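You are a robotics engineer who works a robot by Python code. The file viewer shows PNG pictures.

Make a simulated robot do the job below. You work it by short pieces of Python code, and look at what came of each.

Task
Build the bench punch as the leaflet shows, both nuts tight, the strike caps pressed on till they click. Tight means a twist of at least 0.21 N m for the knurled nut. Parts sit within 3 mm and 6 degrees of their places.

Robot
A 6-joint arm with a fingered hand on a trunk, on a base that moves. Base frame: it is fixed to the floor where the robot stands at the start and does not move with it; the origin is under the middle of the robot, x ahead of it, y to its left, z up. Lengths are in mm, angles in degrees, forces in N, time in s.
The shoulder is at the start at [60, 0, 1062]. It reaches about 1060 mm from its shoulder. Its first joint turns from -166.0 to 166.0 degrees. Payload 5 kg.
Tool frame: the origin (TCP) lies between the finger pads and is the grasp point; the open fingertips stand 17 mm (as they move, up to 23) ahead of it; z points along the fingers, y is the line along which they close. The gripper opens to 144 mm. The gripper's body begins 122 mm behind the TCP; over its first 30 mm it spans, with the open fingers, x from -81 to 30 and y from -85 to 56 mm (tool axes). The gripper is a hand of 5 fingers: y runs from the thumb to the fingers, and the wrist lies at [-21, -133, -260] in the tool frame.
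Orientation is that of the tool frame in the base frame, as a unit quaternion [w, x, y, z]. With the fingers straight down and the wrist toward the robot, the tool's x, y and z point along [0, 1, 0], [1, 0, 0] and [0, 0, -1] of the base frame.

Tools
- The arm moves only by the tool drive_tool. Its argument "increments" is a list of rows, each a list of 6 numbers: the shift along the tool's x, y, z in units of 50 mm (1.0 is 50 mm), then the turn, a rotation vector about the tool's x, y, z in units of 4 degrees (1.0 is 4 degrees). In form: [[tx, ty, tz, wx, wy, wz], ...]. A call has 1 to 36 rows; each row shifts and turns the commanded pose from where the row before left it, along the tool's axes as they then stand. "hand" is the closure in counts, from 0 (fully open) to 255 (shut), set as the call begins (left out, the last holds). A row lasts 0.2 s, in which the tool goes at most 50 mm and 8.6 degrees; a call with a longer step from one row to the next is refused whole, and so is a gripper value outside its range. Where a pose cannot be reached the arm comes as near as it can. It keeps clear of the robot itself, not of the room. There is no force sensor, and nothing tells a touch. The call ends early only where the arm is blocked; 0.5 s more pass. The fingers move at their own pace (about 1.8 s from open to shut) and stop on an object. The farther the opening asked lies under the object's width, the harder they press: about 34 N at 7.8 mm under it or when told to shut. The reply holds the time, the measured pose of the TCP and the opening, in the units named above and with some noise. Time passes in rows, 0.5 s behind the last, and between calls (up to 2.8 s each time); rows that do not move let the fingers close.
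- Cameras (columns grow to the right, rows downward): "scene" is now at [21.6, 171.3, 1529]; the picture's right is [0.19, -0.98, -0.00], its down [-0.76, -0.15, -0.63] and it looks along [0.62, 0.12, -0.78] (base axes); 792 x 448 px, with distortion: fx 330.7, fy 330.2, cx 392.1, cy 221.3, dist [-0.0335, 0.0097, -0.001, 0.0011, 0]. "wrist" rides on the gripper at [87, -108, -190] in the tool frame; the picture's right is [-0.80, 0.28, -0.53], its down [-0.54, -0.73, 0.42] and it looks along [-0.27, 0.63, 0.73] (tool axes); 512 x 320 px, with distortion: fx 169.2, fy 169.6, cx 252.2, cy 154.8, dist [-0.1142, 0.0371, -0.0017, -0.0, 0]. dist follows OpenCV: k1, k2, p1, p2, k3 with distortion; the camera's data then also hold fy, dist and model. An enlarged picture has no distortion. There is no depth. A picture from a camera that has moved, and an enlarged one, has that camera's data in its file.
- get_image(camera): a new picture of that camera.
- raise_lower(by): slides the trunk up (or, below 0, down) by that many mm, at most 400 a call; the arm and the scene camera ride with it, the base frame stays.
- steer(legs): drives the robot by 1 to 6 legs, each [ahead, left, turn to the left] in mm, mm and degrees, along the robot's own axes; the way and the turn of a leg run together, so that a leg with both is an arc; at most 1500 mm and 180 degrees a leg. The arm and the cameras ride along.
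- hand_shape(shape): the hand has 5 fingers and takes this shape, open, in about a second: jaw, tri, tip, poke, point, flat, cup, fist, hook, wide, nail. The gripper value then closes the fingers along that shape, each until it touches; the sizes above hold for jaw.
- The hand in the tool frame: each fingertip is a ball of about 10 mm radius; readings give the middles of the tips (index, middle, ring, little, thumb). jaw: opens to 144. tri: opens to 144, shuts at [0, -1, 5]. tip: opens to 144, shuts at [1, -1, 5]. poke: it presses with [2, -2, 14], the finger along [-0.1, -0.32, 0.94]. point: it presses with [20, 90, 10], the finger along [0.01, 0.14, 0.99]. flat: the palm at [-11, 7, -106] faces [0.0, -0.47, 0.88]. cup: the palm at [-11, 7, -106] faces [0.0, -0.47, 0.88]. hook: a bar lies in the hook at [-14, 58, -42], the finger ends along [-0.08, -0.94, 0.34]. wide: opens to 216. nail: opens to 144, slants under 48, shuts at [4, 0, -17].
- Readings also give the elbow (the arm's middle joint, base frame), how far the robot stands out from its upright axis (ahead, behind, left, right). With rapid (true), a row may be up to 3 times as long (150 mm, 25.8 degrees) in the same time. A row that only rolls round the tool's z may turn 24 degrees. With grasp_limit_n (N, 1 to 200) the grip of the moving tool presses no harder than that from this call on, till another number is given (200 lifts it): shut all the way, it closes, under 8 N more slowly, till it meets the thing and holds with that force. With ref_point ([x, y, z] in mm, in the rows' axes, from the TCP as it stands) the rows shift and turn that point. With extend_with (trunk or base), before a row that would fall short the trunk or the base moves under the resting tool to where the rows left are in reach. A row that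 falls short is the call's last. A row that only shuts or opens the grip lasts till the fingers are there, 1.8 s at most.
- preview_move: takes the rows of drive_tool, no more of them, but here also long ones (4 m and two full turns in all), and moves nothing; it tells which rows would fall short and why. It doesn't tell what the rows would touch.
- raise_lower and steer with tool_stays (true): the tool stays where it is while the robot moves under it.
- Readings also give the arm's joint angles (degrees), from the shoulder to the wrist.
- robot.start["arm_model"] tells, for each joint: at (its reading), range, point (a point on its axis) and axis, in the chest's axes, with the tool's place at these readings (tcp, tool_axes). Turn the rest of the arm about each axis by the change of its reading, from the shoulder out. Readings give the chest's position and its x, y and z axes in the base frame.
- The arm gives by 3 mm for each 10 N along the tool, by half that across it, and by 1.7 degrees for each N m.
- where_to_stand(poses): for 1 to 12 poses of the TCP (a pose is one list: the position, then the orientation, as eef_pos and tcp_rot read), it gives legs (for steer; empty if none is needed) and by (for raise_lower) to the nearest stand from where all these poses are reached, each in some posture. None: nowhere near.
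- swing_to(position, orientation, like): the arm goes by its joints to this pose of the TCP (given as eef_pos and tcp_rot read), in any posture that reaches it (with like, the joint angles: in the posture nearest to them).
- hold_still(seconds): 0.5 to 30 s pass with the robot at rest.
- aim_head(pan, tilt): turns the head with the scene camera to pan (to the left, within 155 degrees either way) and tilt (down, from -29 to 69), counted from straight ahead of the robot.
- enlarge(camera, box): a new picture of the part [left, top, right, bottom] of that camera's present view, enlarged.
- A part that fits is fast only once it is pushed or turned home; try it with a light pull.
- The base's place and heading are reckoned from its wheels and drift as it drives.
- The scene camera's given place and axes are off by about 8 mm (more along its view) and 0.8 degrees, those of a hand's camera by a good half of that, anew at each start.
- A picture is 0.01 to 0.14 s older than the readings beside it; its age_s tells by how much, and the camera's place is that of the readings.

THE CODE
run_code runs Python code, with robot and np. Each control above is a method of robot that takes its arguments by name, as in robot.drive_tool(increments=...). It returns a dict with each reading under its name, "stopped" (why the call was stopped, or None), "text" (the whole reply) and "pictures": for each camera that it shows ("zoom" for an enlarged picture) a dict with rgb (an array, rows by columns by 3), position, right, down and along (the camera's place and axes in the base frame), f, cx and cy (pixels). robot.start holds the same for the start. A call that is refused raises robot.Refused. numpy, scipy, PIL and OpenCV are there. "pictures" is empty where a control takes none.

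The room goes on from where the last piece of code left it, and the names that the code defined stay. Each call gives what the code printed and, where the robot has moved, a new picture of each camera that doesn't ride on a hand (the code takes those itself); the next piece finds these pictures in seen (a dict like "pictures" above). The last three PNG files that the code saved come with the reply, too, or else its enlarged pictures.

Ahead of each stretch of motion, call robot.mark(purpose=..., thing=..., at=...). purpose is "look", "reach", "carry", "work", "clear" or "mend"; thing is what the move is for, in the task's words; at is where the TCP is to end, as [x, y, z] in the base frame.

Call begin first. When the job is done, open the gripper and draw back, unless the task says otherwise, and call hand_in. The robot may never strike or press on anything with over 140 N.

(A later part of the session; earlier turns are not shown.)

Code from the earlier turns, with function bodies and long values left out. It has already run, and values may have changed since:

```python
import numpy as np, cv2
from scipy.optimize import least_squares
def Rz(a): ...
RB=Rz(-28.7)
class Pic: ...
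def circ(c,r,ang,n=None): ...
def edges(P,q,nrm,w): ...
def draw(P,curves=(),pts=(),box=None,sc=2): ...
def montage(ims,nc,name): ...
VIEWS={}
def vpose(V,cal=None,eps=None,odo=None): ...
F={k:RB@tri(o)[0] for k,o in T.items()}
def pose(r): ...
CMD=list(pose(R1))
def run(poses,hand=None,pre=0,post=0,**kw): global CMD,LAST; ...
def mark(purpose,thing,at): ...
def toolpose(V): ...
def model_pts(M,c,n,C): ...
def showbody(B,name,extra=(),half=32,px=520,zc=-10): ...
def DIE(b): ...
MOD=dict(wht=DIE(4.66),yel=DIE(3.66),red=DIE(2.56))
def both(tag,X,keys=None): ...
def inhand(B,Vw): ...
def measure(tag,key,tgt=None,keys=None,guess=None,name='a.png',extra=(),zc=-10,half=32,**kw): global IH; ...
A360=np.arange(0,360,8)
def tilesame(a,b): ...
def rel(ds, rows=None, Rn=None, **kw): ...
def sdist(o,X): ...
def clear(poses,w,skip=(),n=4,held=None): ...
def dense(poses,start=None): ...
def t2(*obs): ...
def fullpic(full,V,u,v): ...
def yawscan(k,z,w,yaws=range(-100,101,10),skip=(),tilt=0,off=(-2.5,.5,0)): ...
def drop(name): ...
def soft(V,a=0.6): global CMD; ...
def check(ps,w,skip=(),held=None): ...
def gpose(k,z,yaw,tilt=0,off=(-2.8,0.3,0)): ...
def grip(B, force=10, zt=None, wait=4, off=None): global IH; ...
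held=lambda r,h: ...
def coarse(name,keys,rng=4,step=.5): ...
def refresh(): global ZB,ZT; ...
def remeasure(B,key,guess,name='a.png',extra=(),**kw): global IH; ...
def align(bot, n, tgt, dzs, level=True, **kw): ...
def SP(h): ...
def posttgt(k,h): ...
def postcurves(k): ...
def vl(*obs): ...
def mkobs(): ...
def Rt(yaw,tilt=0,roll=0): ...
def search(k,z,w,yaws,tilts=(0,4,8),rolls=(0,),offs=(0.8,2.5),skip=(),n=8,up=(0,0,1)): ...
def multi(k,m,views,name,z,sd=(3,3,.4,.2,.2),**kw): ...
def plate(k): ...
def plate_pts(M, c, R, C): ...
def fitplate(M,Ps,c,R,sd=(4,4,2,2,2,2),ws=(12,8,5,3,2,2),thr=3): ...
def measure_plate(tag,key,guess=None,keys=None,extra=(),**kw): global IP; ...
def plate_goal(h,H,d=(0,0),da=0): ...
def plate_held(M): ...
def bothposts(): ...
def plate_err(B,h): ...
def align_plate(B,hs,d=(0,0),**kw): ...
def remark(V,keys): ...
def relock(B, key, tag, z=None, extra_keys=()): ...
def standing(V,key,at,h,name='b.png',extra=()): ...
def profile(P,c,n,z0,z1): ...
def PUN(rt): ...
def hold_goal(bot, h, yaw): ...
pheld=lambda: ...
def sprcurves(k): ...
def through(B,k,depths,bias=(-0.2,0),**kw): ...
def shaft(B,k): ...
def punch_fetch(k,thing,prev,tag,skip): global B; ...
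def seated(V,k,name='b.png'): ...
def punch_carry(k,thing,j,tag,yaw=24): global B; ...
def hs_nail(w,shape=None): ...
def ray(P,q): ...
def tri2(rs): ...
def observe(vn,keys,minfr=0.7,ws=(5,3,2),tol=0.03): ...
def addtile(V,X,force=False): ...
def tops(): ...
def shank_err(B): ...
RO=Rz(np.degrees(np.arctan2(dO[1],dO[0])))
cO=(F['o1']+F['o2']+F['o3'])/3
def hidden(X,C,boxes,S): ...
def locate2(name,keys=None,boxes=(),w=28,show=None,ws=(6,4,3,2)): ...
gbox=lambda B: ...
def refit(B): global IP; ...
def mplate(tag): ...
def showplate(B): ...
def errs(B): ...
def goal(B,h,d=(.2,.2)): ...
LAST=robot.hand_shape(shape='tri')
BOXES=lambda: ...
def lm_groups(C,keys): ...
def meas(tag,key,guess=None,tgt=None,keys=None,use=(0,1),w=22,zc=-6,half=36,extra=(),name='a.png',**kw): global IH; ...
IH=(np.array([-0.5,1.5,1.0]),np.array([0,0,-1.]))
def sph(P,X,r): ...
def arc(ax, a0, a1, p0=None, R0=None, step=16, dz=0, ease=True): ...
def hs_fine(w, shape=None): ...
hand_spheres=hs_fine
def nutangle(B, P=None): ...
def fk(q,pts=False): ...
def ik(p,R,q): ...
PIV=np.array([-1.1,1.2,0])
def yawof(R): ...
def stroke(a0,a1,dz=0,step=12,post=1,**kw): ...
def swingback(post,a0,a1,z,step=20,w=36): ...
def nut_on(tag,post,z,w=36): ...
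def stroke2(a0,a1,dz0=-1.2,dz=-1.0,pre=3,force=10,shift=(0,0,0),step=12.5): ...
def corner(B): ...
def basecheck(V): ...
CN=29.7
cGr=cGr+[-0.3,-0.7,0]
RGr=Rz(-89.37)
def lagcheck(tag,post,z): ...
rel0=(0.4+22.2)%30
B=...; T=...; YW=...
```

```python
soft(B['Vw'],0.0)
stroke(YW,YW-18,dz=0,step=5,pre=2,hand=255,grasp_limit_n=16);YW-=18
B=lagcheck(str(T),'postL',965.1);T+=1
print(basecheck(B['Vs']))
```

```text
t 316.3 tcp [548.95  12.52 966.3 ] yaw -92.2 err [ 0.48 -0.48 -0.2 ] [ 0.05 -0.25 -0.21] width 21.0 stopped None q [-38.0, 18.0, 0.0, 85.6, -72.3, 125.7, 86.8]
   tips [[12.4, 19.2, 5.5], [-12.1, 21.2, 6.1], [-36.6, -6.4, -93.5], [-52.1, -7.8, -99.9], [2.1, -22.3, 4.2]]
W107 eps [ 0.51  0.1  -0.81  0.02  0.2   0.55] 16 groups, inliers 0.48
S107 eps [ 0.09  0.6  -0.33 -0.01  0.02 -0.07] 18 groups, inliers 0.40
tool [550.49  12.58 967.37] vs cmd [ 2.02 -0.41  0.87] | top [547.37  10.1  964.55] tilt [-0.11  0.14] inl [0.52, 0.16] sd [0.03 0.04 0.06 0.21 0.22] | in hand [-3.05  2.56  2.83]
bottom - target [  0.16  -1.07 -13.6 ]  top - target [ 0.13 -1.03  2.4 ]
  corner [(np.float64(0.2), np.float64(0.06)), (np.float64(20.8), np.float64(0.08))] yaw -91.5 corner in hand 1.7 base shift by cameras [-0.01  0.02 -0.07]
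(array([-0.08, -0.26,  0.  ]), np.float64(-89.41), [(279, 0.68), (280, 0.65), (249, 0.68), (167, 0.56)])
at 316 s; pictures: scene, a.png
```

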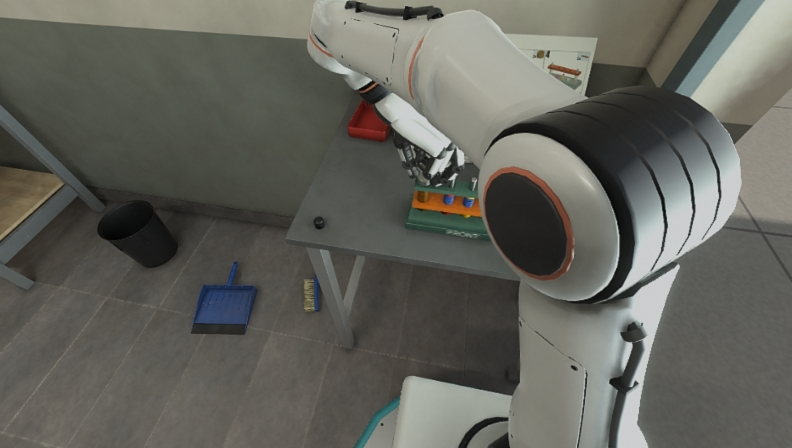

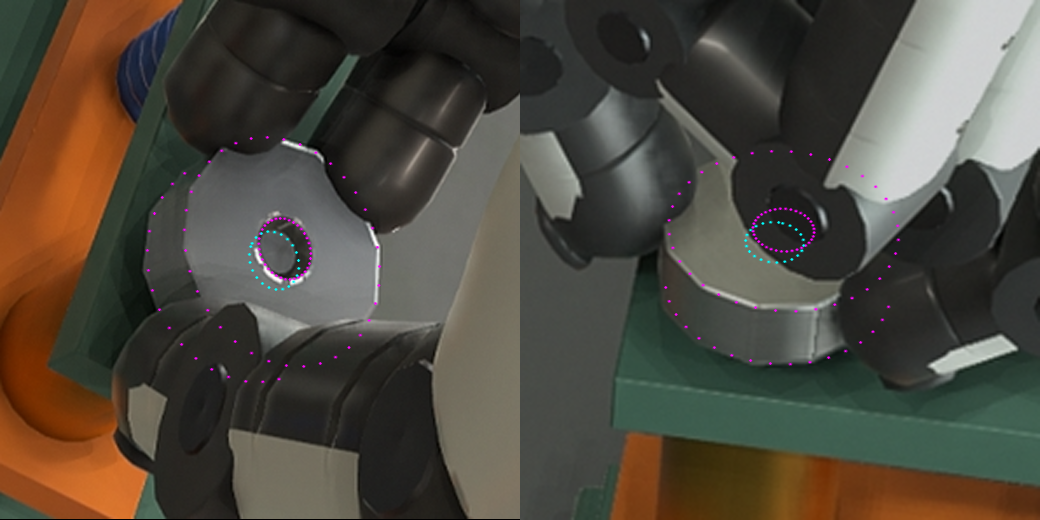

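```python
def nutpts(c,th,C,Rc=16.0):
    X=[];Tn=[];s=np.linspace(.12,.88,6)[:,None]
    V=[c+Rc*np.array([np.cos(a),np.sin(a),0]) for a in np.radians(th+30*np.arange(13))]
    return V
def nutfit(B,post,z,w=21,show='a.png',th0=None):
    p,R=toolpose(B['Vw']);S=hand_spheres(w)[:-3];S=np.c_[p+S[:,:3]@R.T,S[:,3]+.5];c0=np.r_[F[post][:2],z];s=np.linspace(.1,.9,7)[:,None];best=[]
    def pts(x,near):
        V=np.array(nutpts(x[:3],x[3],None,x[4]));X=[V[i]*(1-s)+V[i+1]*s for i in range(12)];T=[np.tile(V[i+1]-V[i],(7,1)) for i in range(12)]
        for i in near: X.append(X[i]-[0,0,10]);T.append(T[i])
        a=np.radians(np.arange(0,360,20.));X.append(x[:3]+4.25*np.c_[np.cos(a),np.sin(a),0*a]);T.append(np.c_[-np.sin(a),np.cos(a),0*a])
        T=np.vstack(T);return np.vstack(X),T/np.linalg.norm(T,axis=1)[:,None]
    for th in (np.arange(0,30,7.5) if th0 is None else [th0]):
        x=np.r_[c0,th,15.95];x0=x.copy()
        for w_ in (7,4,2.5,2):
            D=[]
            for P in B['Ps']:
                d=P.C-x[:3];near=[i for i in range(12) if np.cos(np.radians(x[3]+30*i+15)-np.arctan2(d[1],d[0]))>.35]
                X,T=pts(x,near);q=P.proj(X);tg=P.proj(X+.1*T)-q;tg/=np.linalg.norm(tg,axis=1)[:,None];nr=np.stack([tg[:,1],-tg[:,0]],1);k=P.f/np.linalg.norm(d)/4.3
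                E,g=edges(P,q,nr,max(2,round(w_*k*4)/4));D.append((P,near,E,nr,(g>2)&~hidden(X,P.C,[],S),k))
            def f(y,raw=False):
                rs=[(((P.proj(pts(np.r_[y[:2]+y[5+2*j:7+2*j],y[2:5]],near)[0])-E)*nr).sum(1)/k)[ok] for j,(P,near,E,nr,ok,k) in enumerate(D)];r=np.concatenate(rs)
                if raw: return r
                e=r/max(.3,w_/7);return np.r_[.6*np.sign(e)*np.sqrt(np.log1p(e*e)),(y[:5]-x0)/[.5,.5,.7,30,.1],y[5:]/.5]
            sol=least_squares(f,np.r_[x,0,0,0,0] if w_==7 else sol.x);x=sol.x[:5]
        best.append((float((np.abs(f(sol.x,True))<.45).sum()),sol.x,len(f(sol.x,True))))
    best.sort(key=lambda b:-b[0]);y=best[0][1];print('  nut angle %.1f'%(y[3]%30),'z %.2f'%y[2],'r %.2f'%y[4],[(round(b[1][3]%30,1),b[0],b[2]) for b in best])
    ims=[]
    for j,P in enumerate(B['Ps']):
        yy=np.r_[y[:2]+y[5+2*j:7+2*j],y[2:5]];c=yy[:3]-[0,0,4];q=P.proj(c)[0];h=27*P.f/((c-P.C)@P.R[:,2])
        ims.append(draw(P,[np.array(nutpts(yy[:3],yy[3],None,yy[4]+1.2)),pts(yy,[])[0][::2]],box=(q[0]-h,q[1]-h,q[0]+h,q[1]+h),sc=600/(2*h)))
    montage(ims,2,show);return y[3]%30
for tag in ('103','104','105','106','107'):
    Vw,Vs=VIEWS['W'+tag],VIEWS['S'+tag];b={'Vw':Vw,'Vs':Vs,'Ps':[Pic(V['tiles'][0],*vpose(V)) for V in (Vw,Vs)]}
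    print(tag,'yaw %.1f'%yawof(toolpose(Vw)[1]),end='');nutfit(b,'postL',965.1,w=36 if tag=='103' else 21)
```

```text
103 yaw 127.7  nut angle 29.3 z 965.69 r 16.15 [(np.float64(29.3), 141.0, 227), (np.float64(29.2), 140.0, 227), (np.float64(29.3), 139.0, 226), (np.float64(17.5), 94.0, 240)]
104 yaw -22.3  nut angle 0.2 z 965.43 r 16.04 [(np.float64(0.2), 90.0, 154), (np.float64(29.3), 90.0, 151), (np.float64(0.2), 88.0, 153), (np.float64(8.4), 63.0, 158)]
105 yaw -48.3  nut angle 1.3 z 965.25 r 16.15 [(np.float64(1.3), 113.0, 190), (np.float64(1.0), 113.0, 191), (np.float64(1.3), 110.0, 190), (np.float64(7.6), 79.0, 200)]
106 yaw -73.3  nut angle 13.8 z 965.71 r 16.16 [(np.float64(13.8), 105.0, 179), (np.float64(13.7), 103.0, 179), (np.float64(13.7), 102.0, 179), (np.float64(3.1), 62.0, 174)]
107 yaw -91.5  nut angle 28.9 z 965.05 r 16.07 [(np.float64(28.9), 86.0, 152), (np.float64(0.1), 82.0, 150), (np.float64(28.1), 77.0, 156), (np.float64(17.4), 64.0, 149)]
at 316 s; pictures: a.png
```

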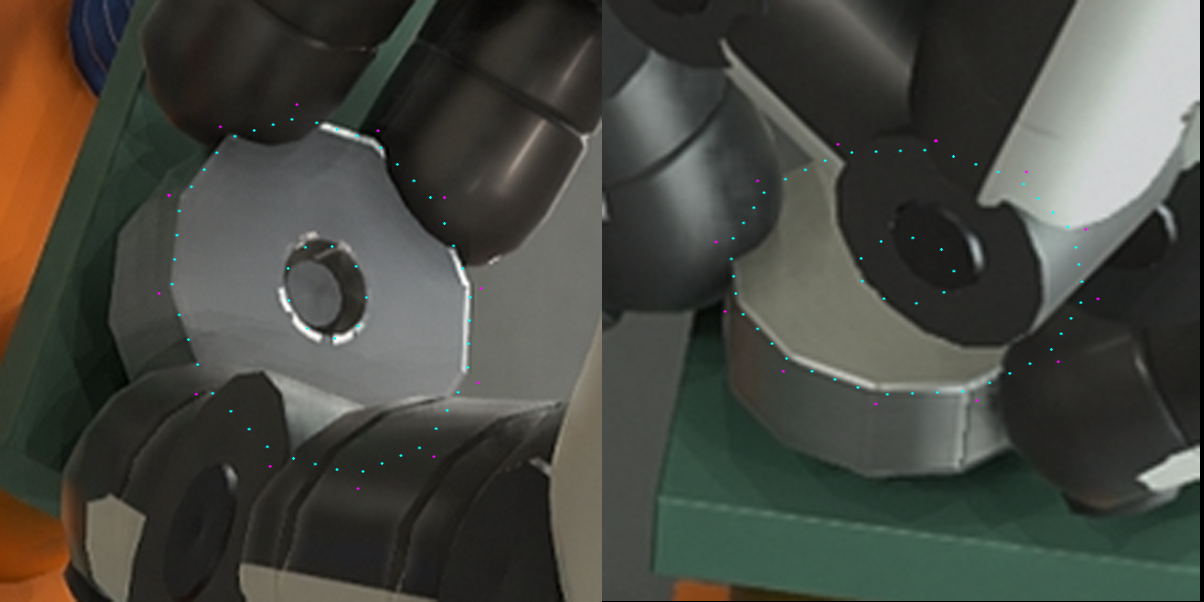

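```python
def turn(a0,a1,shift=(0,0,0),step=6,**kw):
    p,R=CMD;ps=arc(p+R@PIV,a0,a1,step=step);ps=[(q+np.array(shift)*min(1,(i+1)/2),Q) for i,(q,Q) in enumerate(ps)]
    mark('work','knurled nut',ps[-1][0]);return run(ps,post=1,**kw)
turn(YW,YW-20,shift=CMD[1]@np.array([-1.3,.8,0])+[0,0,-.6]);YW-=20
B=lagcheck(str(T),'postL',965.1);T+=1;nutfit(B,'postL',965.1)
```

```text
t 317.6 tcp [547.76  11.8  966.4 ] yaw -112.3 err [0.29 0.02 0.5 ] [ 0.11 -0.31 -0.28] width 20.4 stopped None q [-34.8, 23.9, 0.0, 77.3, -75.3, 141.4, 90.7]
   tips [[12.2, 17.9, 5.2], [-12.1, 21.2, 6.1], [-36.6, -6.4, -93.5], [-52.1, -7.8, -99.9], [2.2, -23.2, 3.4]]
W108 eps [-2.14 -0.84 -0.52  0.19  0.07  0.41] 17 groups, inliers 0.34
S108 eps [-0.31 -0.08  0.03  0.03  0.02 -0.07] 18 groups, inliers 0.26
tool [546.72  11.02 967.7 ] vs cmd [-0.75 -0.76  1.8 ] | top [546.62  12.01 966.67] tilt [-0.16  0.07] inl [0.2, 0.29] sd [0.04 0.04 0.05 0.22 0.24] | in hand [-0.47 -0.88  1.04]
bottom - target [ -0.58   0.86 -11.48]  top - target [-0.63  0.88  4.52]
  corner [(np.float64(6.9), np.float64(0.05)), (np.float64(18.4), np.float64(0.11))] yaw -111.8 corner in hand 28.7 base shift by cameras [ 0.03  0.02 -0.07]
  nut angle 10.7 z 964.61 r 15.96 [(np.float64(10.7), 44.0, 91), (np.float64(10.6), 44.0, 91), (np.float64(10.0), 39.0, 90), (np.float64(5.1), 34.0, 82)]
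at 318 s; pictures: scene, a.png
```

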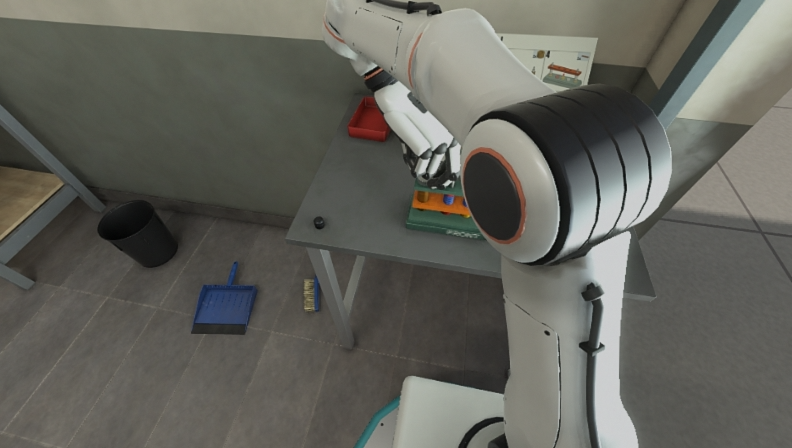

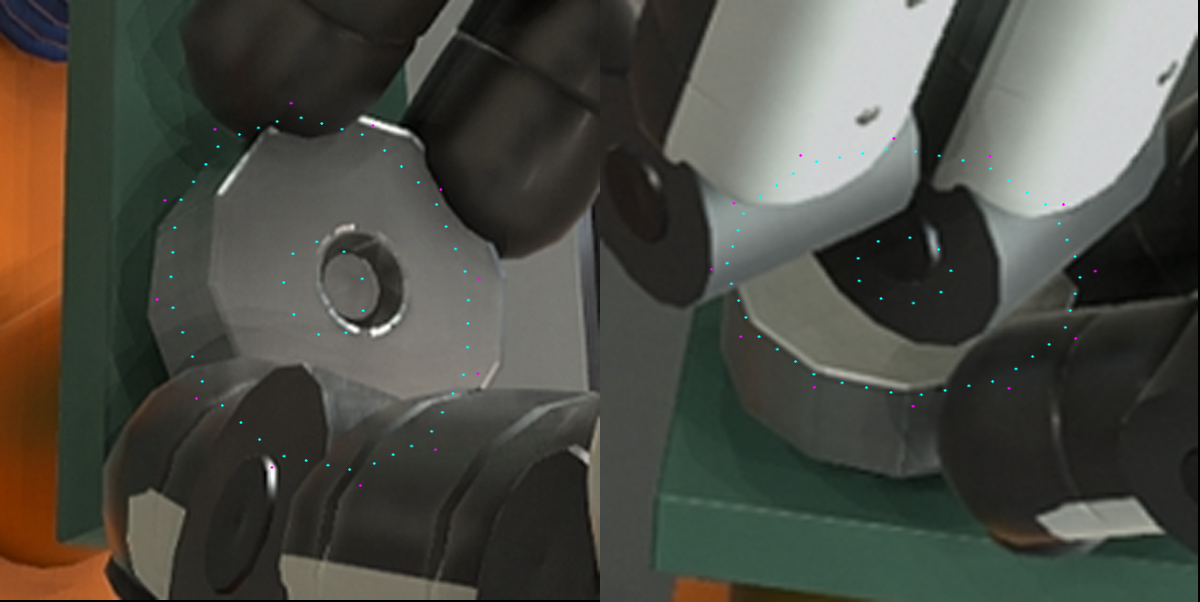

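```python
turn(YW,-135,step=8);YW=-135
B=lagcheck(str(T),'postL',965.1);T+=1;nutfit(B,'postL',965.0)
```

```text
t 318.8 tcp [547.49   9.22 966.8 ] yaw -135.3 err [-0.15 -1.93  0.9 ] [-0.21 -0.27 -0.25] width 20.8 stopped None q [-30.6, 29.1, 0.0, 69.7, -79.7, 159.4, 94.6]
   tips [[12.2, 17.9, 5.2], [-12.0, 20.7, 5.0], [-36.6, -6.4, -93.5], [-52.1, -7.8, -99.9], [0.9, -22.2, 3.4]]
W109 eps [ 1.12  1.79 -0.5   0.01  0.05  0.41] 18 groups, inliers 0.50
S109 eps [ 0.97  0.47 -0.86  0.01  0.05 -0.04] 18 groups, inliers 0.29
tool [550.66  10.79 967.81] vs cmd [ 3.03 -0.36  1.91] | top [547.15  11.47 964.79] tilt [-0.19  0.07] inl [0.4, 0.6] sd [0.03 0.03 0.03 0.18 0.23] | in hand [-2.97  2.    3.01]
bottom - target [ -0.04   0.32 -13.36]  top - target [-0.09  0.34  2.64]
  corner [(np.float64(16.2), np.float64(0.05)), (np.float64(19.7), np.float64(0.05))] yaw -134.9 corner in hand 1.1 base shift by cameras [ 0.01  0.05 -0.04]
  nut angle 18.2 z 964.72 r 15.99 [(np.float64(18.2), 69.0, 126), (np.float64(18.2), 69.0, 126), (np.float64(17.8), 61.0, 124), (np.float64(19.1), 60.0, 122)]
at 319 s; pictures: scene, a.png
```

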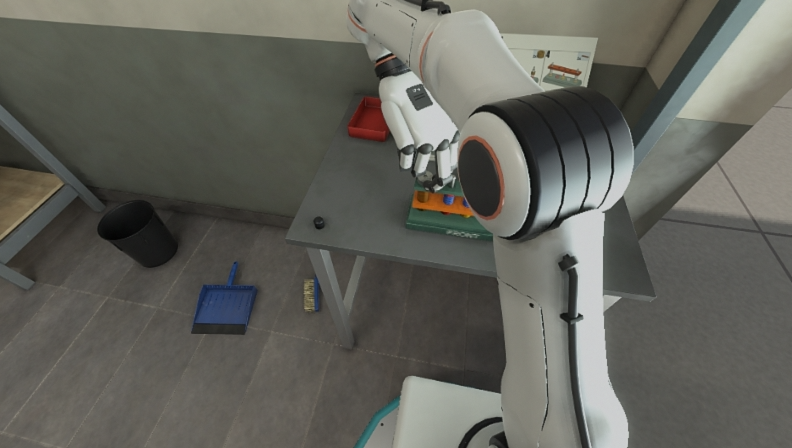

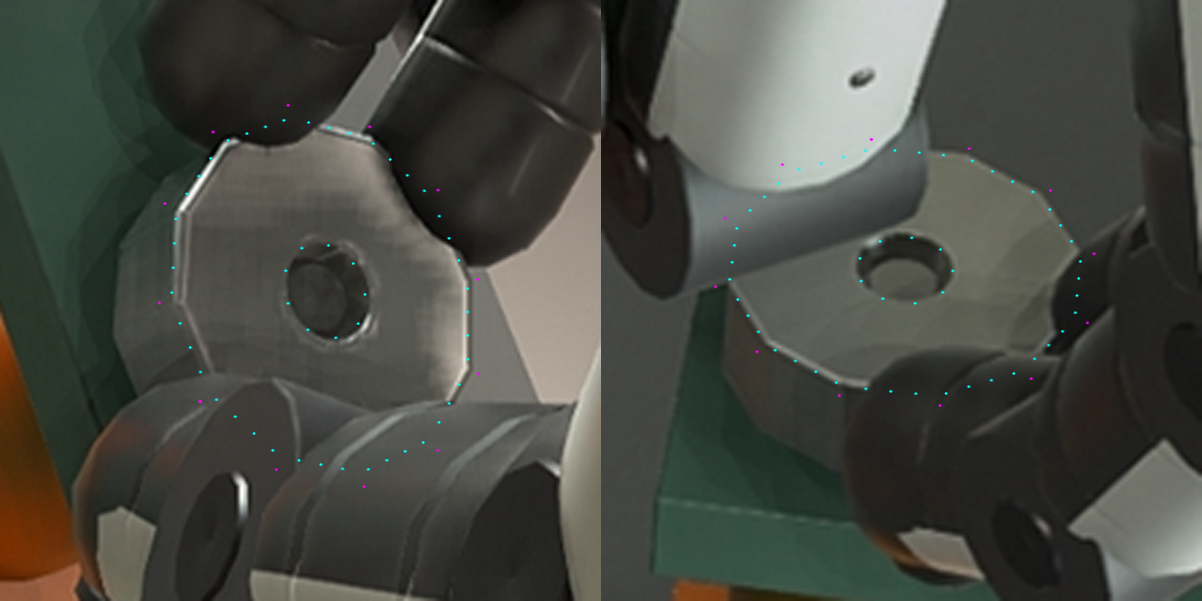

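```python
swingback('postL',-135,58,967.0)
B=nut_on(str(T),'postL',964.9);T+=1;A0=nutfit(B,'postL',964.9,w=36)
```

```text
16 [('grIn', 2.7), ('P1', 7.8)] every row is in reach
t 323.9 tcp [542.54  11.01 965.9 ] yaw 58.0 err [-3.14  0.32 -1.1 ] [ 0.2  -0.12 -0.02] width 35.1 stopped None q [-11.5, -6.1, 0.0, 114.4, 19.5, 58.0, -79.6]
   tips [[12.2, 28.1, 5.3], [-11.8, 27.7, 6.3], [-36.4, -9.7, -79.3], [-52.1, -11.0, -88.2], [0.5, -30.1, 4.9]]
W110 eps [-0.84  1.02 -0.08 -0.01  0.03  0.03] 15 groups, inliers 0.54
S110 eps [-0.24  1.15  0.23 -0.04  0.03 -0.1 ] 18 groups, inliers 0.70
tool [542.66  10.12 967.24] vs cmd [-3.02 -0.57  0.24] | top [547.26  11.13 964.8 ] tilt [-0.18 -0.06] inl [0.7, 0.86] sd [0.1  0.03 0.12 0.15 0.18] | in hand [-3.36  3.29  2.45]
bottom - target [  0.07   0.02 -13.35]  top - target [0.01 0.   2.65]
height from scene alone -0.18 [0.84] corner [(np.float64(17.7), np.float64(0.1)), (np.float64(17.3), np.float64(0.09))]
  nut angle 17.8 z 964.70 r 16.16 [(np.float64(17.8), 175.0, 267), (np.float64(18.9), 165.0, 267), (np.float64(17.9), 165.0, 267), (np.float64(17.9), 165.0, 267)]
at 324 s; pictures: scene, a.png
```

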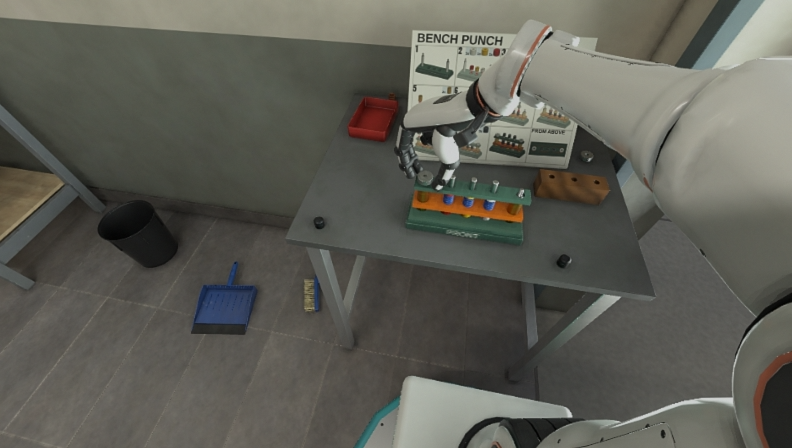

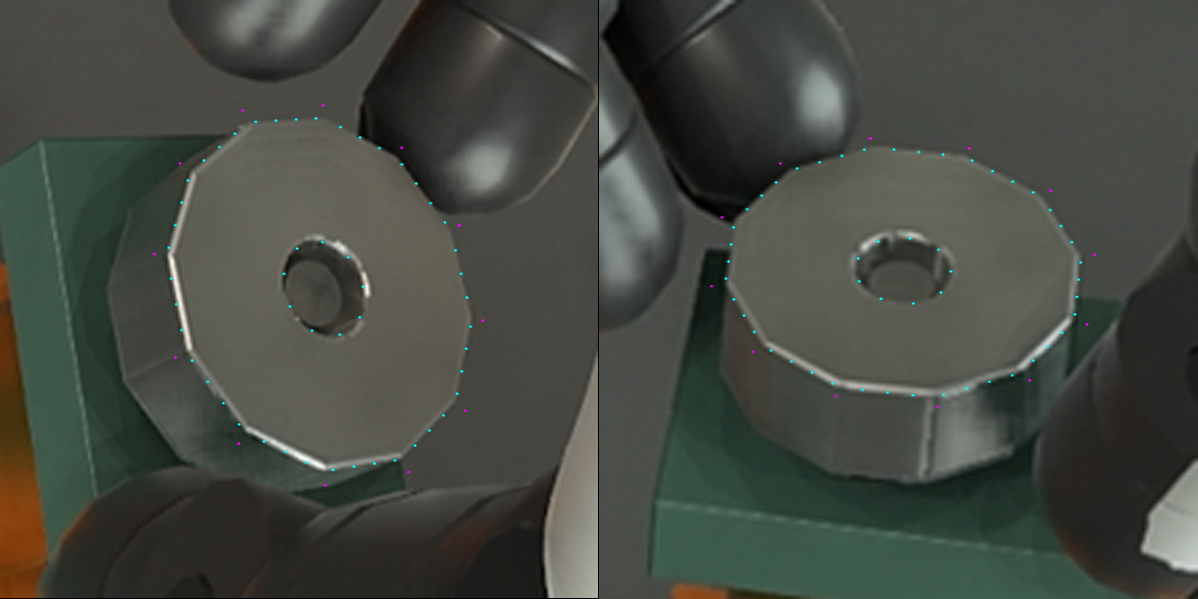

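```python
soft(B['Vw'],1.0);p,R=CMD;d=IH[0]-np.array([-1.2,1.5,1.8]);print(d)
mark('work','knurled nut',p+R@d);run([(p+R@d,R)],post=3,hand=255,grasp_limit_n=16)
YW=58
for i in range(4):
    turn(YW,YW-25,step=7.5);YW-=25
    B=lagcheck(str(T),'postL',964.8);T+=1;A1=nutfit(B,'postL',964.7);dA=(A0-A1+2)%30-2;A0=A1;print('  nut turned %.1f of 25'%dA,basecheck(B['Vs'])[:2])
    if dA<17: break
```

```text
[-2.16  1.79  0.65]
t 325.2 tcp [544.66  10.31 966.9 ] yaw 58.0 err [-0.78 -0.19  0.31] [-0.2  -0.05  0.04] width 22.2 stopped None q [-11.5, -5.6, 0.0, 114.0, 19.4, 57.9, -79.6]
   tips [[11.6, 20.7, 5.2], [-12.7, 19.9, 5.0], [-34.7, -10.0, -82.9], [-51.7, -10.3, -92.0], [0.0, -22.0, 4.0]]
t 326.6 tcp [544.77  10.7  966.9 ] yaw 32.8 err [-0.64 -0.5   0.31] [-0.01  0.17 -0.13] width 21.8 stopped None q [-18.3, -11.5, 0.0, 119.7, 3.4, 42.5, -34.2]
   tips [[13.0, 20.7, 5.5], [-12.7, 19.9, 5.0], [-34.7, -6.0, -92.4], [-51.4, -8.2, -99.1], [-0.4, -23.3, 4.1]]
W111 eps [ 0.81 -0.24 -0.71 -0.07  0.03  0.03] 17 groups, inliers 0.58
S111 eps [-0.4   1.45  0.28 -0.06  0.03 -0.1 ] 18 groups, inliers 0.68
tool [545.49  10.29 965.84] vs cmd [ 0.08 -0.91 -0.76] | top [547.04  10.93 964.93] tilt [-0.13 -0.07] inl [0.57, 0.34] sd [0.13 0.03 0.17 0.18 0.22] | in hand [-0.3   1.65  0.91]
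bottom - target [ -0.17  -0.18 -13.22]  top - target [-0.21 -0.2   2.78]
  corner [(np.float64(22.2), np.float64(0.07)), (np.float64(22.0), np.float64(0.12))] yaw 32.8 corner in hand 19.4 base shift by cameras [-0.06  0.03 -0.1 ]
  nut angle 21.5 z 964.85 r 16.07 [(np.float64(21.5), 92.0, 170), (np.float64(21.5), 91.0, 171), (np.float64(21.6), 89.0, 169), (np.float64(8.9), 61.0, 169)]
  nut turned 26.3 of 25 (array([-0.07, -0.07, -0.  ]), np.float64(-89.41))
t 328.0 tcp [544.86  10.88 965.9 ] yaw 7.9 err [-0.81 -0.97 -0.69] [ 0.06  0.15 -0.02] width 21.8 stopped None q [-27.4, -12.5, 0.0, 120.5, -30.8, 44.5, 19.8]
   tips [[13.0, 20.7, 5.5], [-12.7, 19.9, 5.0], [-34.7, -6.0, -92.4], [-51.4, -8.2, -99.1], [-0.4, -23.3, 4.1]]
W112 eps [ 1.01  0.1  -1.11 -0.08  0.16  0.03] 15 groups, inliers 0.67
S112 eps [-0.56  1.4   0.19 -0.05  0.02 -0.1 ] 17 groups, inliers 0.71
tool [545.59  11.4  965.92] vs cmd [-0.08 -0.46 -0.68] | top [546.75  11.17 965.41] tilt [-0.02 -0.13] inl [0.67, 0.2] sd [0.08 0.04 0.13 0.21 0.21] | in hand [-0.39  1.12  0.51]
bottom - target [ -0.49   0.07 -12.74]  top - target [-0.49  0.04  3.26]
  corner [(np.float64(28.0), np.float64(0.07)), (np.float64(26.0), np.float64(0.06))] yaw 7.9 corner in hand 20.1 base shift by cameras [-0.05  0.02 -0.1 ]
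  nut angle 26.9 z 965.11 r 16.06 [(np.float64(26.9), 76.0, 105), (np.float64(26.7), 69.0, 105), (np.float64(26.7), 69.0, 105), (np.float64(24.4), 62.0, 103)]
  nut turned 24.5 of 25 (array([-0.12, -0.09, -0.  ]), np.float64(-89.38))
t 329.5 tcp [544.69  12.23 964.6 ] yaw -17.3 err [-1.5  -0.1  -1.99] [ 0.21 -0.1  -0.19] width 21.6 stopped None q [-35.5, -8.1, 0.0, 116.5, -53.8, 62.4, 53.9]
   tips [[13.2, 20.1, 5.0], [-12.7, 19.9, 5.0], [-34.7, -6.0, -92.4], [-51.4, -8.2, -99.1], [-1.1, -22.7, 4.5]]
W113 eps [ 0.65  0.68 -0.42 -0.07  0.   -0.08] 5 groups, inliers 0.63
S113 eps [-0.01  1.53  0.28 -0.07  0.05 -0.11] 18 groups, inliers 0.70
tool [545.88  12.64 966.19] vs cmd [-0.31  0.3  -0.41] | top [547.23  10.91 964.71] tilt [ 0.07 -0.05] inl [0.6, 0.33] sd [0.05 0.04 0.07 0.22 0.2 ] | in hand [-1.24  1.8   1.48]
bottom - target [ -0.03  -0.2  -13.44]  top - target [-0.02 -0.22  2.56]
  corner [(np.float64(2.9), np.float64(0.08)), (np.float64(26.0), np.float64(0.11))] yaw -17.4 corner in hand 20.3 base shift by cameras [-0.07  0.05 -0.11]
  nut angle 2.1 z 965.09 r 16.11 [(np.float64(2.1), 91.0, 143), (np.float64(2.4), 85.0, 140), (np.float64(2.5), 85.0, 139), (np.float64(6.9), 58.0, 147)]
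  nut turned 24.9 of 25 (array([-0.11, -0.15, -0.  ]), np.float64(-89.38))
t 330.9 tcp [545.06  12.48 964.6 ] yaw -42.3 err [-1.8  -0.07 -1.99] [ 0.04  0.03 -0.28] width 21.4 stopped None q [-39.7, 0.0, 0.0, 108.0, -63.5, 84.3, 70.7]
   tips [[12.6, 19.6, 4.9], [-12.7, 19.9, 5.0], [-34.7, -6.0, -92.4], [-51.4, -8.2, -99.1], [0.3, -23.2, 3.6]]
W114 eps [ 0.41 -0.42  0.31 -0.05 -0.    0.03] 5 groups, inliers 0.40
S114 eps [-0.27  1.85  0.32 -0.09  0.03 -0.13] 18 groups, inliers 0.65
tool [546.73  12.89 965.84] vs cmd [-0.13  0.34 -0.75] | top [547.23  10.98 964.55] tilt [ 0.03 -0.2 ] inl [0.53, 0.58] sd [0.03 0.04 0.05 0.19 0.19] | in hand [-1.07  1.66  1.3 ]
bottom - target [ -0.02  -0.1  -13.6 ]  top - target [-0.01 -0.15  2.4 ]
  corner [(np.float64(5.0), np.float64(0.06)), (np.float64(10.3), np.float64(0.05))] yaw -42.3 corner in hand 17.3 base shift by cameras [-0.09  0.03 -0.13]
  nut angle 6.4 z 964.72 r 16.13 [(np.float64(6.4), 100.0, 185), (np.float64(7.0), 100.0, 187), (np.float64(6.5), 97.0, 186), (np.float64(26.6), 75.0, 194)]
  nut turned 25.7 of 25 (array([-0.03,  0.33, -0.  ]), np.float64(-89.4))
at 331 s; pictures: scene, a.png
```

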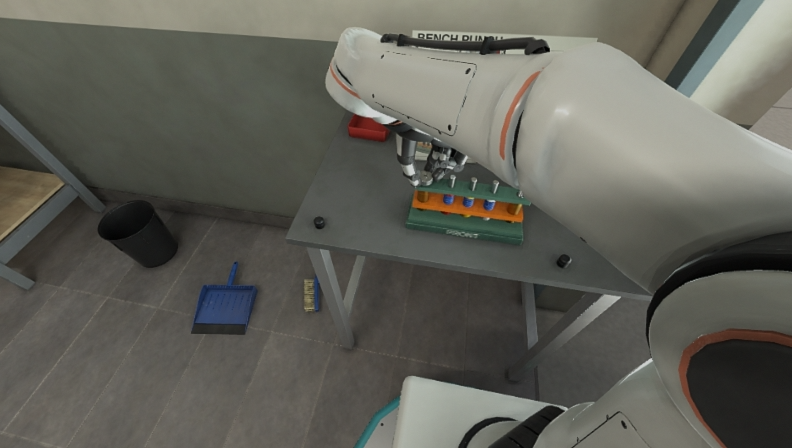

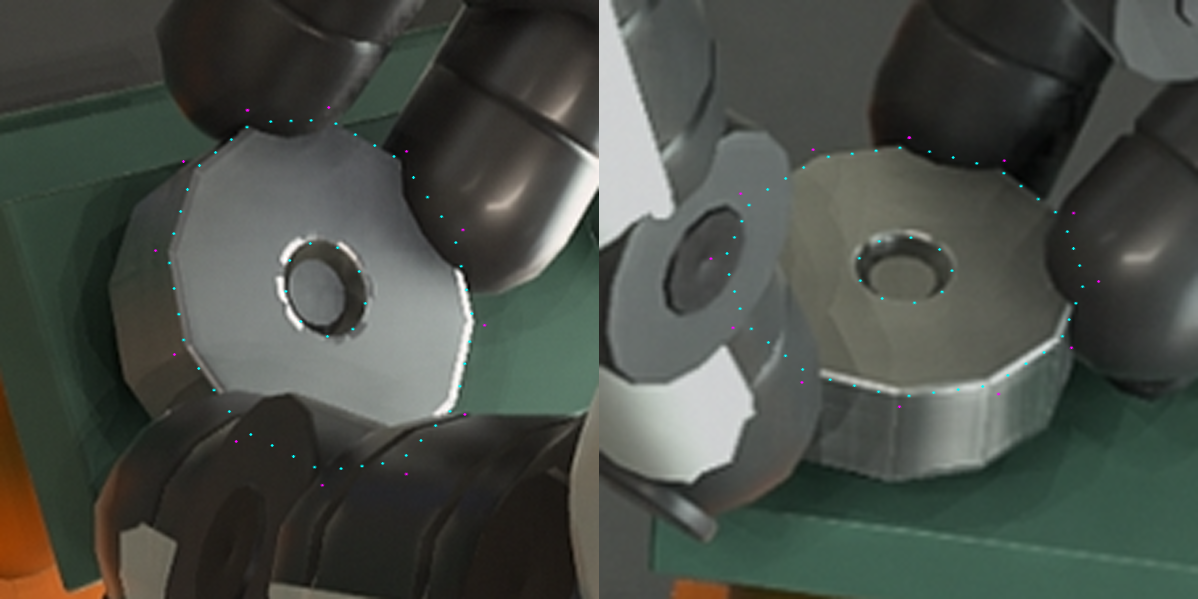

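```python
for i in range(3):
    turn(YW,YW-25,step=7.5,shift=(0,0,.3 if i==0 else 0));YW-=25
    B=lagcheck(str(T),'postL',964.6);T+=1;A1=nutfit(B,'postL',964.6);dA=(A0-A1+2)%30-2;A0=A1;print('  nut turned %.1f of 25'%dA,basecheck(B['Vs'])[:2])
    if dA<19: break
```

```text
t 332.5 tcp [544.75  13.79 966.7 ] yaw -66.6 err [-2.81  1.33 -0.19] [-0.41  0.01  0.42] width 20.9 stopped None q [-40.3, 9.5, 0.0, 97.0, -68.8, 105.7, 79.8]
   tips [[11.2, 20.9, 4.5], [-11.8, 19.9, 5.7], [-34.7, -6.0, -92.4], [-51.4, -8.2, -99.1], [-1.3, -21.8, 3.5]]
W115 eps [ 0.84 -0.3  -0.78 -0.04 -0.07 -0.  ] 4 groups, inliers 0.57
S115 eps [ 0.77  1.49  1.01 -0.08  0.12 -0.1 ] 18 groups, inliers 0.56
tool [547.68  13.58 965.71] vs cmd [ 0.13  1.11 -1.19] | top [547.13  11.07 964.73] tilt [-0.06  0.01] inl [0.65, 0.72] sd [0.03 0.03 0.03 0.17 0.18] | in hand [-1.49  2.07  1.01]
bottom - target [ -0.1   -0.06 -13.42]  top - target [-0.12 -0.06  2.58]
  corner [(np.float64(10.1), np.float64(0.03)), (np.float64(13.3), np.float64(0.07))] yaw -66.8 corner in hand 16.9 base shift by cameras [-0.08  0.12 -0.1 ]
  nut angle 14.0 z 964.74 r 16.08 [(np.float64(14.0), 97.0, 182), (np.float64(13.9), 95.0, 182), (np.float64(14.0), 94.0, 183), (np.float64(29.9), 69.0, 189)]
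  nut turned 22.4 of 25 (array([-0.28, -0.2 , -0.  ]), np.float64(-89.31))
t 333.8 tcp [544.77  13.21 966.6 ] yaw -92.1 err [-3.38  1.12 -0.29] [-0.3   0.04 -0.04] width 21.7 stopped None q [-38.1, 18.3, 0.0, 85.5, -72.7, 126.2, 86.4]
   tips [[11.0, 20.8, 5.6], [-13.6, 20.1, 5.4], [-34.7, -6.0, -92.4], [-51.4, -8.2, -99.1], [0.4, -22.3, 3.9]]
W116 eps [ 0.87 -1.07 -1.26  0.01  0.18  0.47] 16 groups, inliers 0.41
S116 eps [ 0.98  0.64  0.11 -0.02  0.09 -0.06] 18 groups, inliers 0.33
tool [549.17  12.73 965.47] vs cmd [ 1.01  0.64 -1.42] | top [547.94  10.4  963.55] tilt [-0.09  0.18] inl [0.5, 0.15] sd [0.03 0.04 0.05 0.2  0.21] | in hand [-1.15  2.34  1.95]
bottom - target [  0.72  -0.78 -14.61]  top - target [ 0.7  -0.73  1.39]
  corner [(np.float64(17.6), np.float64(0.05)), (np.float64(18.2), np.float64(0.07))] yaw -91.5 corner in hand 19.1 base shift by cameras [-0.02  0.09 -0.06]
  nut angle 13.6 z 964.15 r 16.04 [(np.float64(13.6), 77.0, 143), (np.float64(14.9), 76.0, 141), (np.float64(16.5), 75.0, 142), (np.float64(27.8), 58.0, 137)]
  nut turned 0.3 of 25 (array([-0.32, -0.14,  0.  ]), np.float64(-89.32))
at 334 s; pictures: scene, a.png
```

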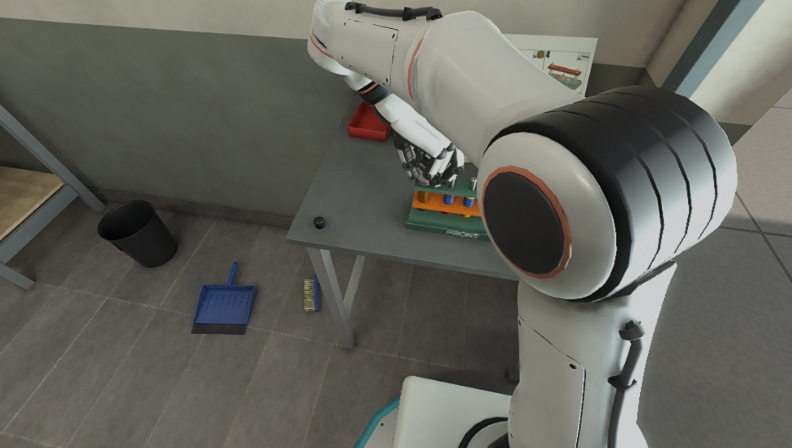

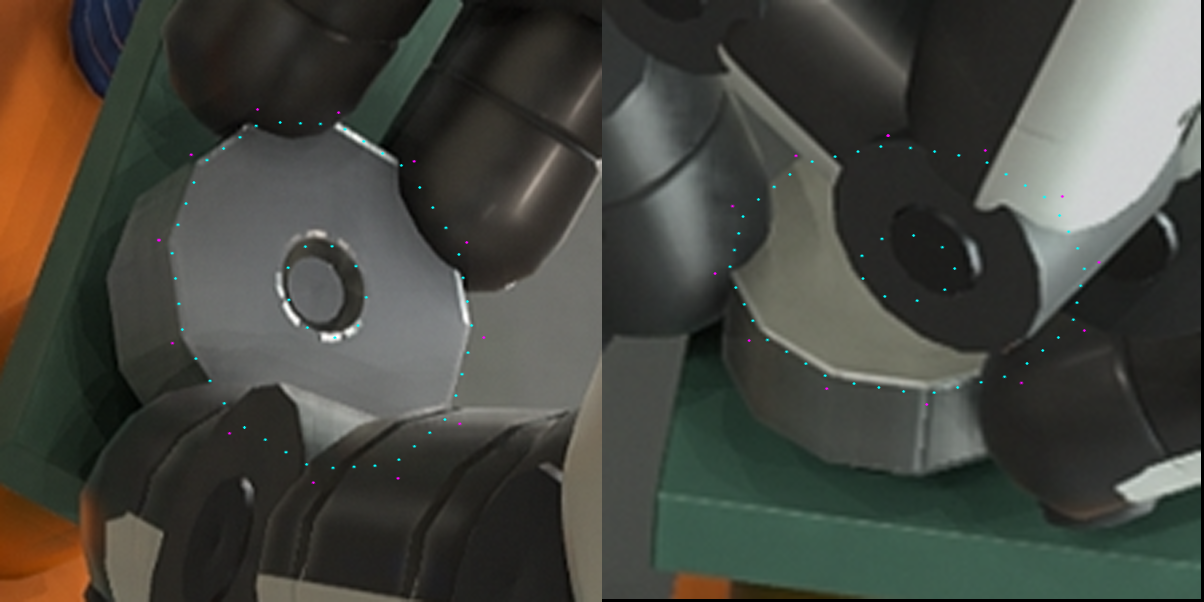

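```python
A0=15.7
turn(YW,-135,step=10,shift=CMD[1]@np.array([0,.5,0]));YW=-135
B=lagcheck(str(T),'postL',964.2);T+=1;A1=nutfit(B,'postL',964.2);print('if it followed: %.1f, if it stood: %.1f'%((A0-43)%30,A0))
```

```text
t 335.6 tcp [547.91  12.06 966.3 ] yaw -134.9 err [-0.72  1.57 -0.59] [-0.11  0.39  0.15] width 22.2 stopped None q [-30.5, 30.1, 0.0, 68.5, -82.1, 162.1, 91.3]
   tips [[11.0, 20.8, 5.6], [-11.9, 21.5, 6.1], [-34.7, -6.0, -92.4], [-51.4, -8.2, -99.1], [-1.7, -22.0, 4.1]]
W117 eps [ 0.55  0.37 -0.5   0.01 -0.01  0.2 ] 18 groups, inliers 0.54
S117 eps [ 0.99  0.8  -0.43 -0.02  0.06 -0.04] 18 groups, inliers 0.25
tool [550.87  12.21 966.11] vs cmd [ 2.25  1.71 -0.78] | top [547.17  11.4  964.27] tilt [-0.23 -0.04] inl [0.49, 0.7] sd [0.03 0.02 0.03 0.18 0.21] | in hand [-2.06  3.17  1.88]
bottom - target [ -0.01   0.28 -13.88]  top - target [-0.08  0.27  2.12]
  corner [(np.float64(12.3), np.float64(0.04)), (np.float64(15.2), np.float64(0.05))] yaw -134.7 corner in hand 27.0 base shift by cameras [-0.02  0.06 -0.04]
  nut angle 11.9 z 964.10 r 15.89 [(np.float64(11.9), 57.0, 120), (np.float64(11.8), 54.0, 120), (np.float64(11.8), 54.0, 120), (np.float64(11.8), 54.0, 120)]
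if it followed: 2.7, if it stood: 15.7
at 336 s; pictures: scene, a.png
```

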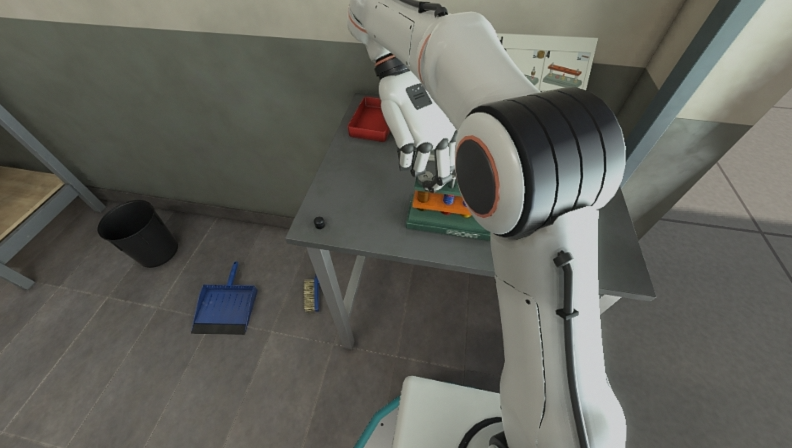

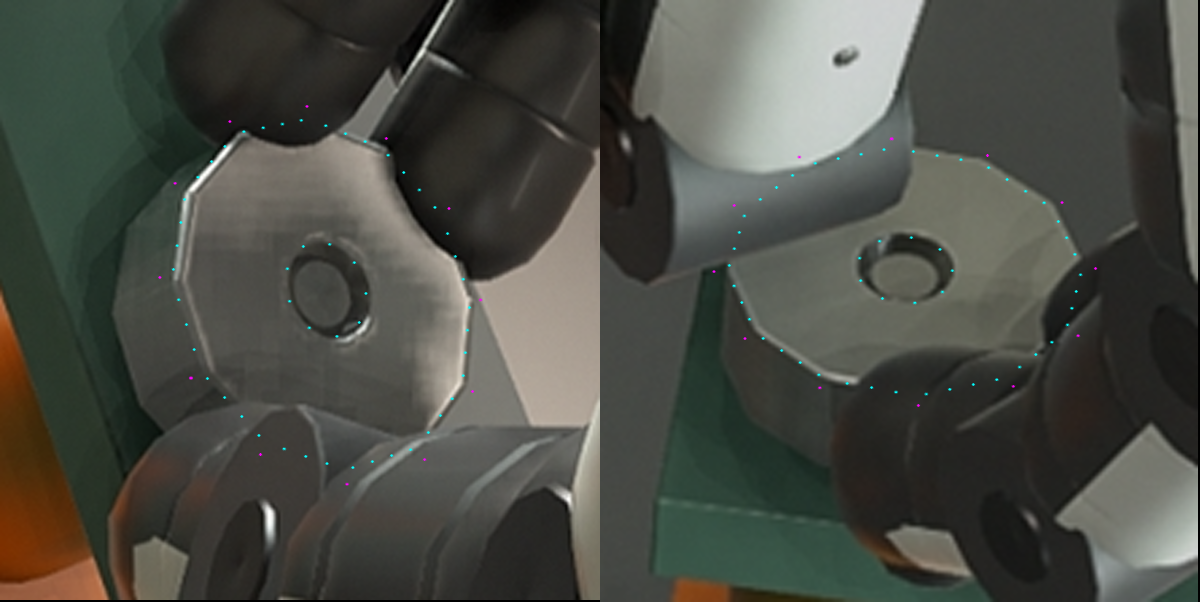

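```python
swingback('postL',-135,58,966.8)
B=nut_on(str(T),'postL',964.2);T+=1;A0=nutfit(B,'postL',964.2,w=36);print(basecheck(B['Vs']))
```

```text
16 [('grIn', 2.5), ('P1', 7.4)] would fall short: row 2 (row 2: joint 5 at its end (1 is at the shoulder); short by 14.0 mm and 5.0 degrees; another posture of the arm reaches the last pose; with extend_with the robot looks for a place from which the rows are in reach)
t 337.6 tcp [548.67  10.96 975.  ] yaw -135.1 err [2.99 0.27 8.2 ] [ -0.14   0.08 166.86] width 36.9 stopped None q [-30.4, 29.4, 0.0, 68.1, -84.9, 164.9, 88.8]
   tips [[12.8, 27.9, 5.3], [-11.6, 27.6, 5.0], [-35.6, -9.8, -79.1], [-52.0, -12.0, -88.0], [0.3, -29.8, 3.7]]
W118 eps [-0.11 -0.93 -0.73 -0.05  0.03 -0.08] 15 groups, inliers 0.62
S118 eps [ 0.91  0.68 -0.22 -0.03  0.06 -0.03] 18 groups, inliers 0.26
tool [550.76  10.7  976.05] vs cmd [5.08 0.   9.25] | top [547.15  11.2  964.43] tilt [-0.12 -0.03] inl [0.53, 0.63] sd [0.03 0.02 0.03 0.19 0.22] | in hand [-2.92  2.2  11.62]
bottom - target [ -0.07   0.08 -13.73]  top - target [-0.1   0.07  2.27]
height from scene alone -0.64 [0.6] corner [(np.float64(12.1), np.float64(0.07)), (np.float64(11.5), np.float64(0.06))]
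  nut angle 12.9 z 964.17 r 15.88 [(np.float64(12.9), 88.0, 193), (np.float64(12.8), 87.0, 194), (np.float64(12.1), 83.0, 187), (np.float64(12.8), 83.0, 193)]
(array([-0.24,  0.74, -0.  ]), np.float64(-89.25), [(199, 0.63), (202, 0.6), (200, 0.62), (118, 0.6)])
at 338 s; pictures: scene, a.png
```

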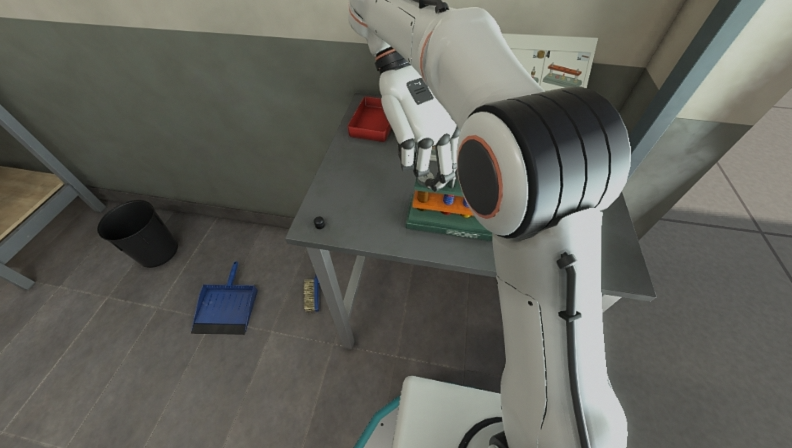

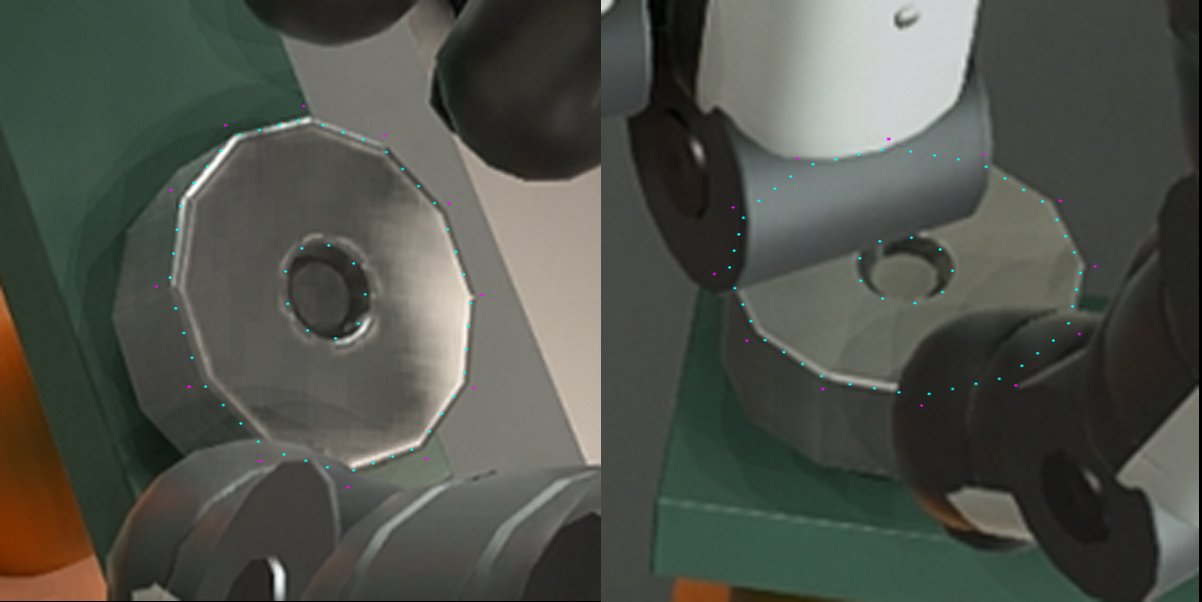

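```python
print(LAST['text'])
print(robot.preview_move(increments=[[0,0,0,0,0,0]])['text'])
p,R=pose(LAST);print(p,yawof(R),[np.round(RB.T@(p+R@np.array(t))) for t in LAST['fingertips']])
```

```text
time_s: 337.6
eef_pos: [476.0, 273.1, 975.0]
tcp_rot: [0.0, 0.99, -0.143, 0.001]
width: 36.9
shape: tri
fingertips: [[12.8, 27.9, 5.3], [-11.6, 27.6, 5.0], [-35.6, -9.8, -79.1], [-52.0, -12.0, -88.0], [0.3, -29.8, 3.7]]
joint angles: [-30.4, 29.4, 0.0, 68.1, -84.9, 164.9, 88.8]
elbow: [281.1, 49.6, 1250.6]
out of reach, approached as far as the arm can: row 4 (row 4: joint 5 at its end (1 is at the shoulder); short by 14.0 mm and 5.0 degrees)
joints allow a turn about the tool's z of: [0.0, -270.0]
trunk travel left (down, up): [-371.0, 219.0]
robot x, y, heading: [125.3, -158.3, 28.8]
stands out: [684.0, 319.0, 383.0, 319.0]
chest position: [126.0, -155.2, 961.7]
chest axes: [[0.8755, 0.4832, -0.0011], [-0.4832, 0.8755, -0.0013], [0.0003, 0.0016, 1.0]]
head pan, tilt: [11.0, 51.0]
every row is in reach
fingertips at the last pose, as now bent (base frame): [[481.0, 242.0, 971.0], [457.0, 249.0, 971.0], [445.0, 292.0, 1055.0], [430.0, 298.0, 1064.0], [485.0, 302.0, 972.0]]
[548.67  10.96 975.  ] -135.13840229288454 [array([480., 243., 970.]), array([457., 250., 970.]), array([ 444.,  293., 1054.]), array([ 429.,  299., 1063.]), array([485., 302., 971.])]
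at 338 s; pictures: scene
```

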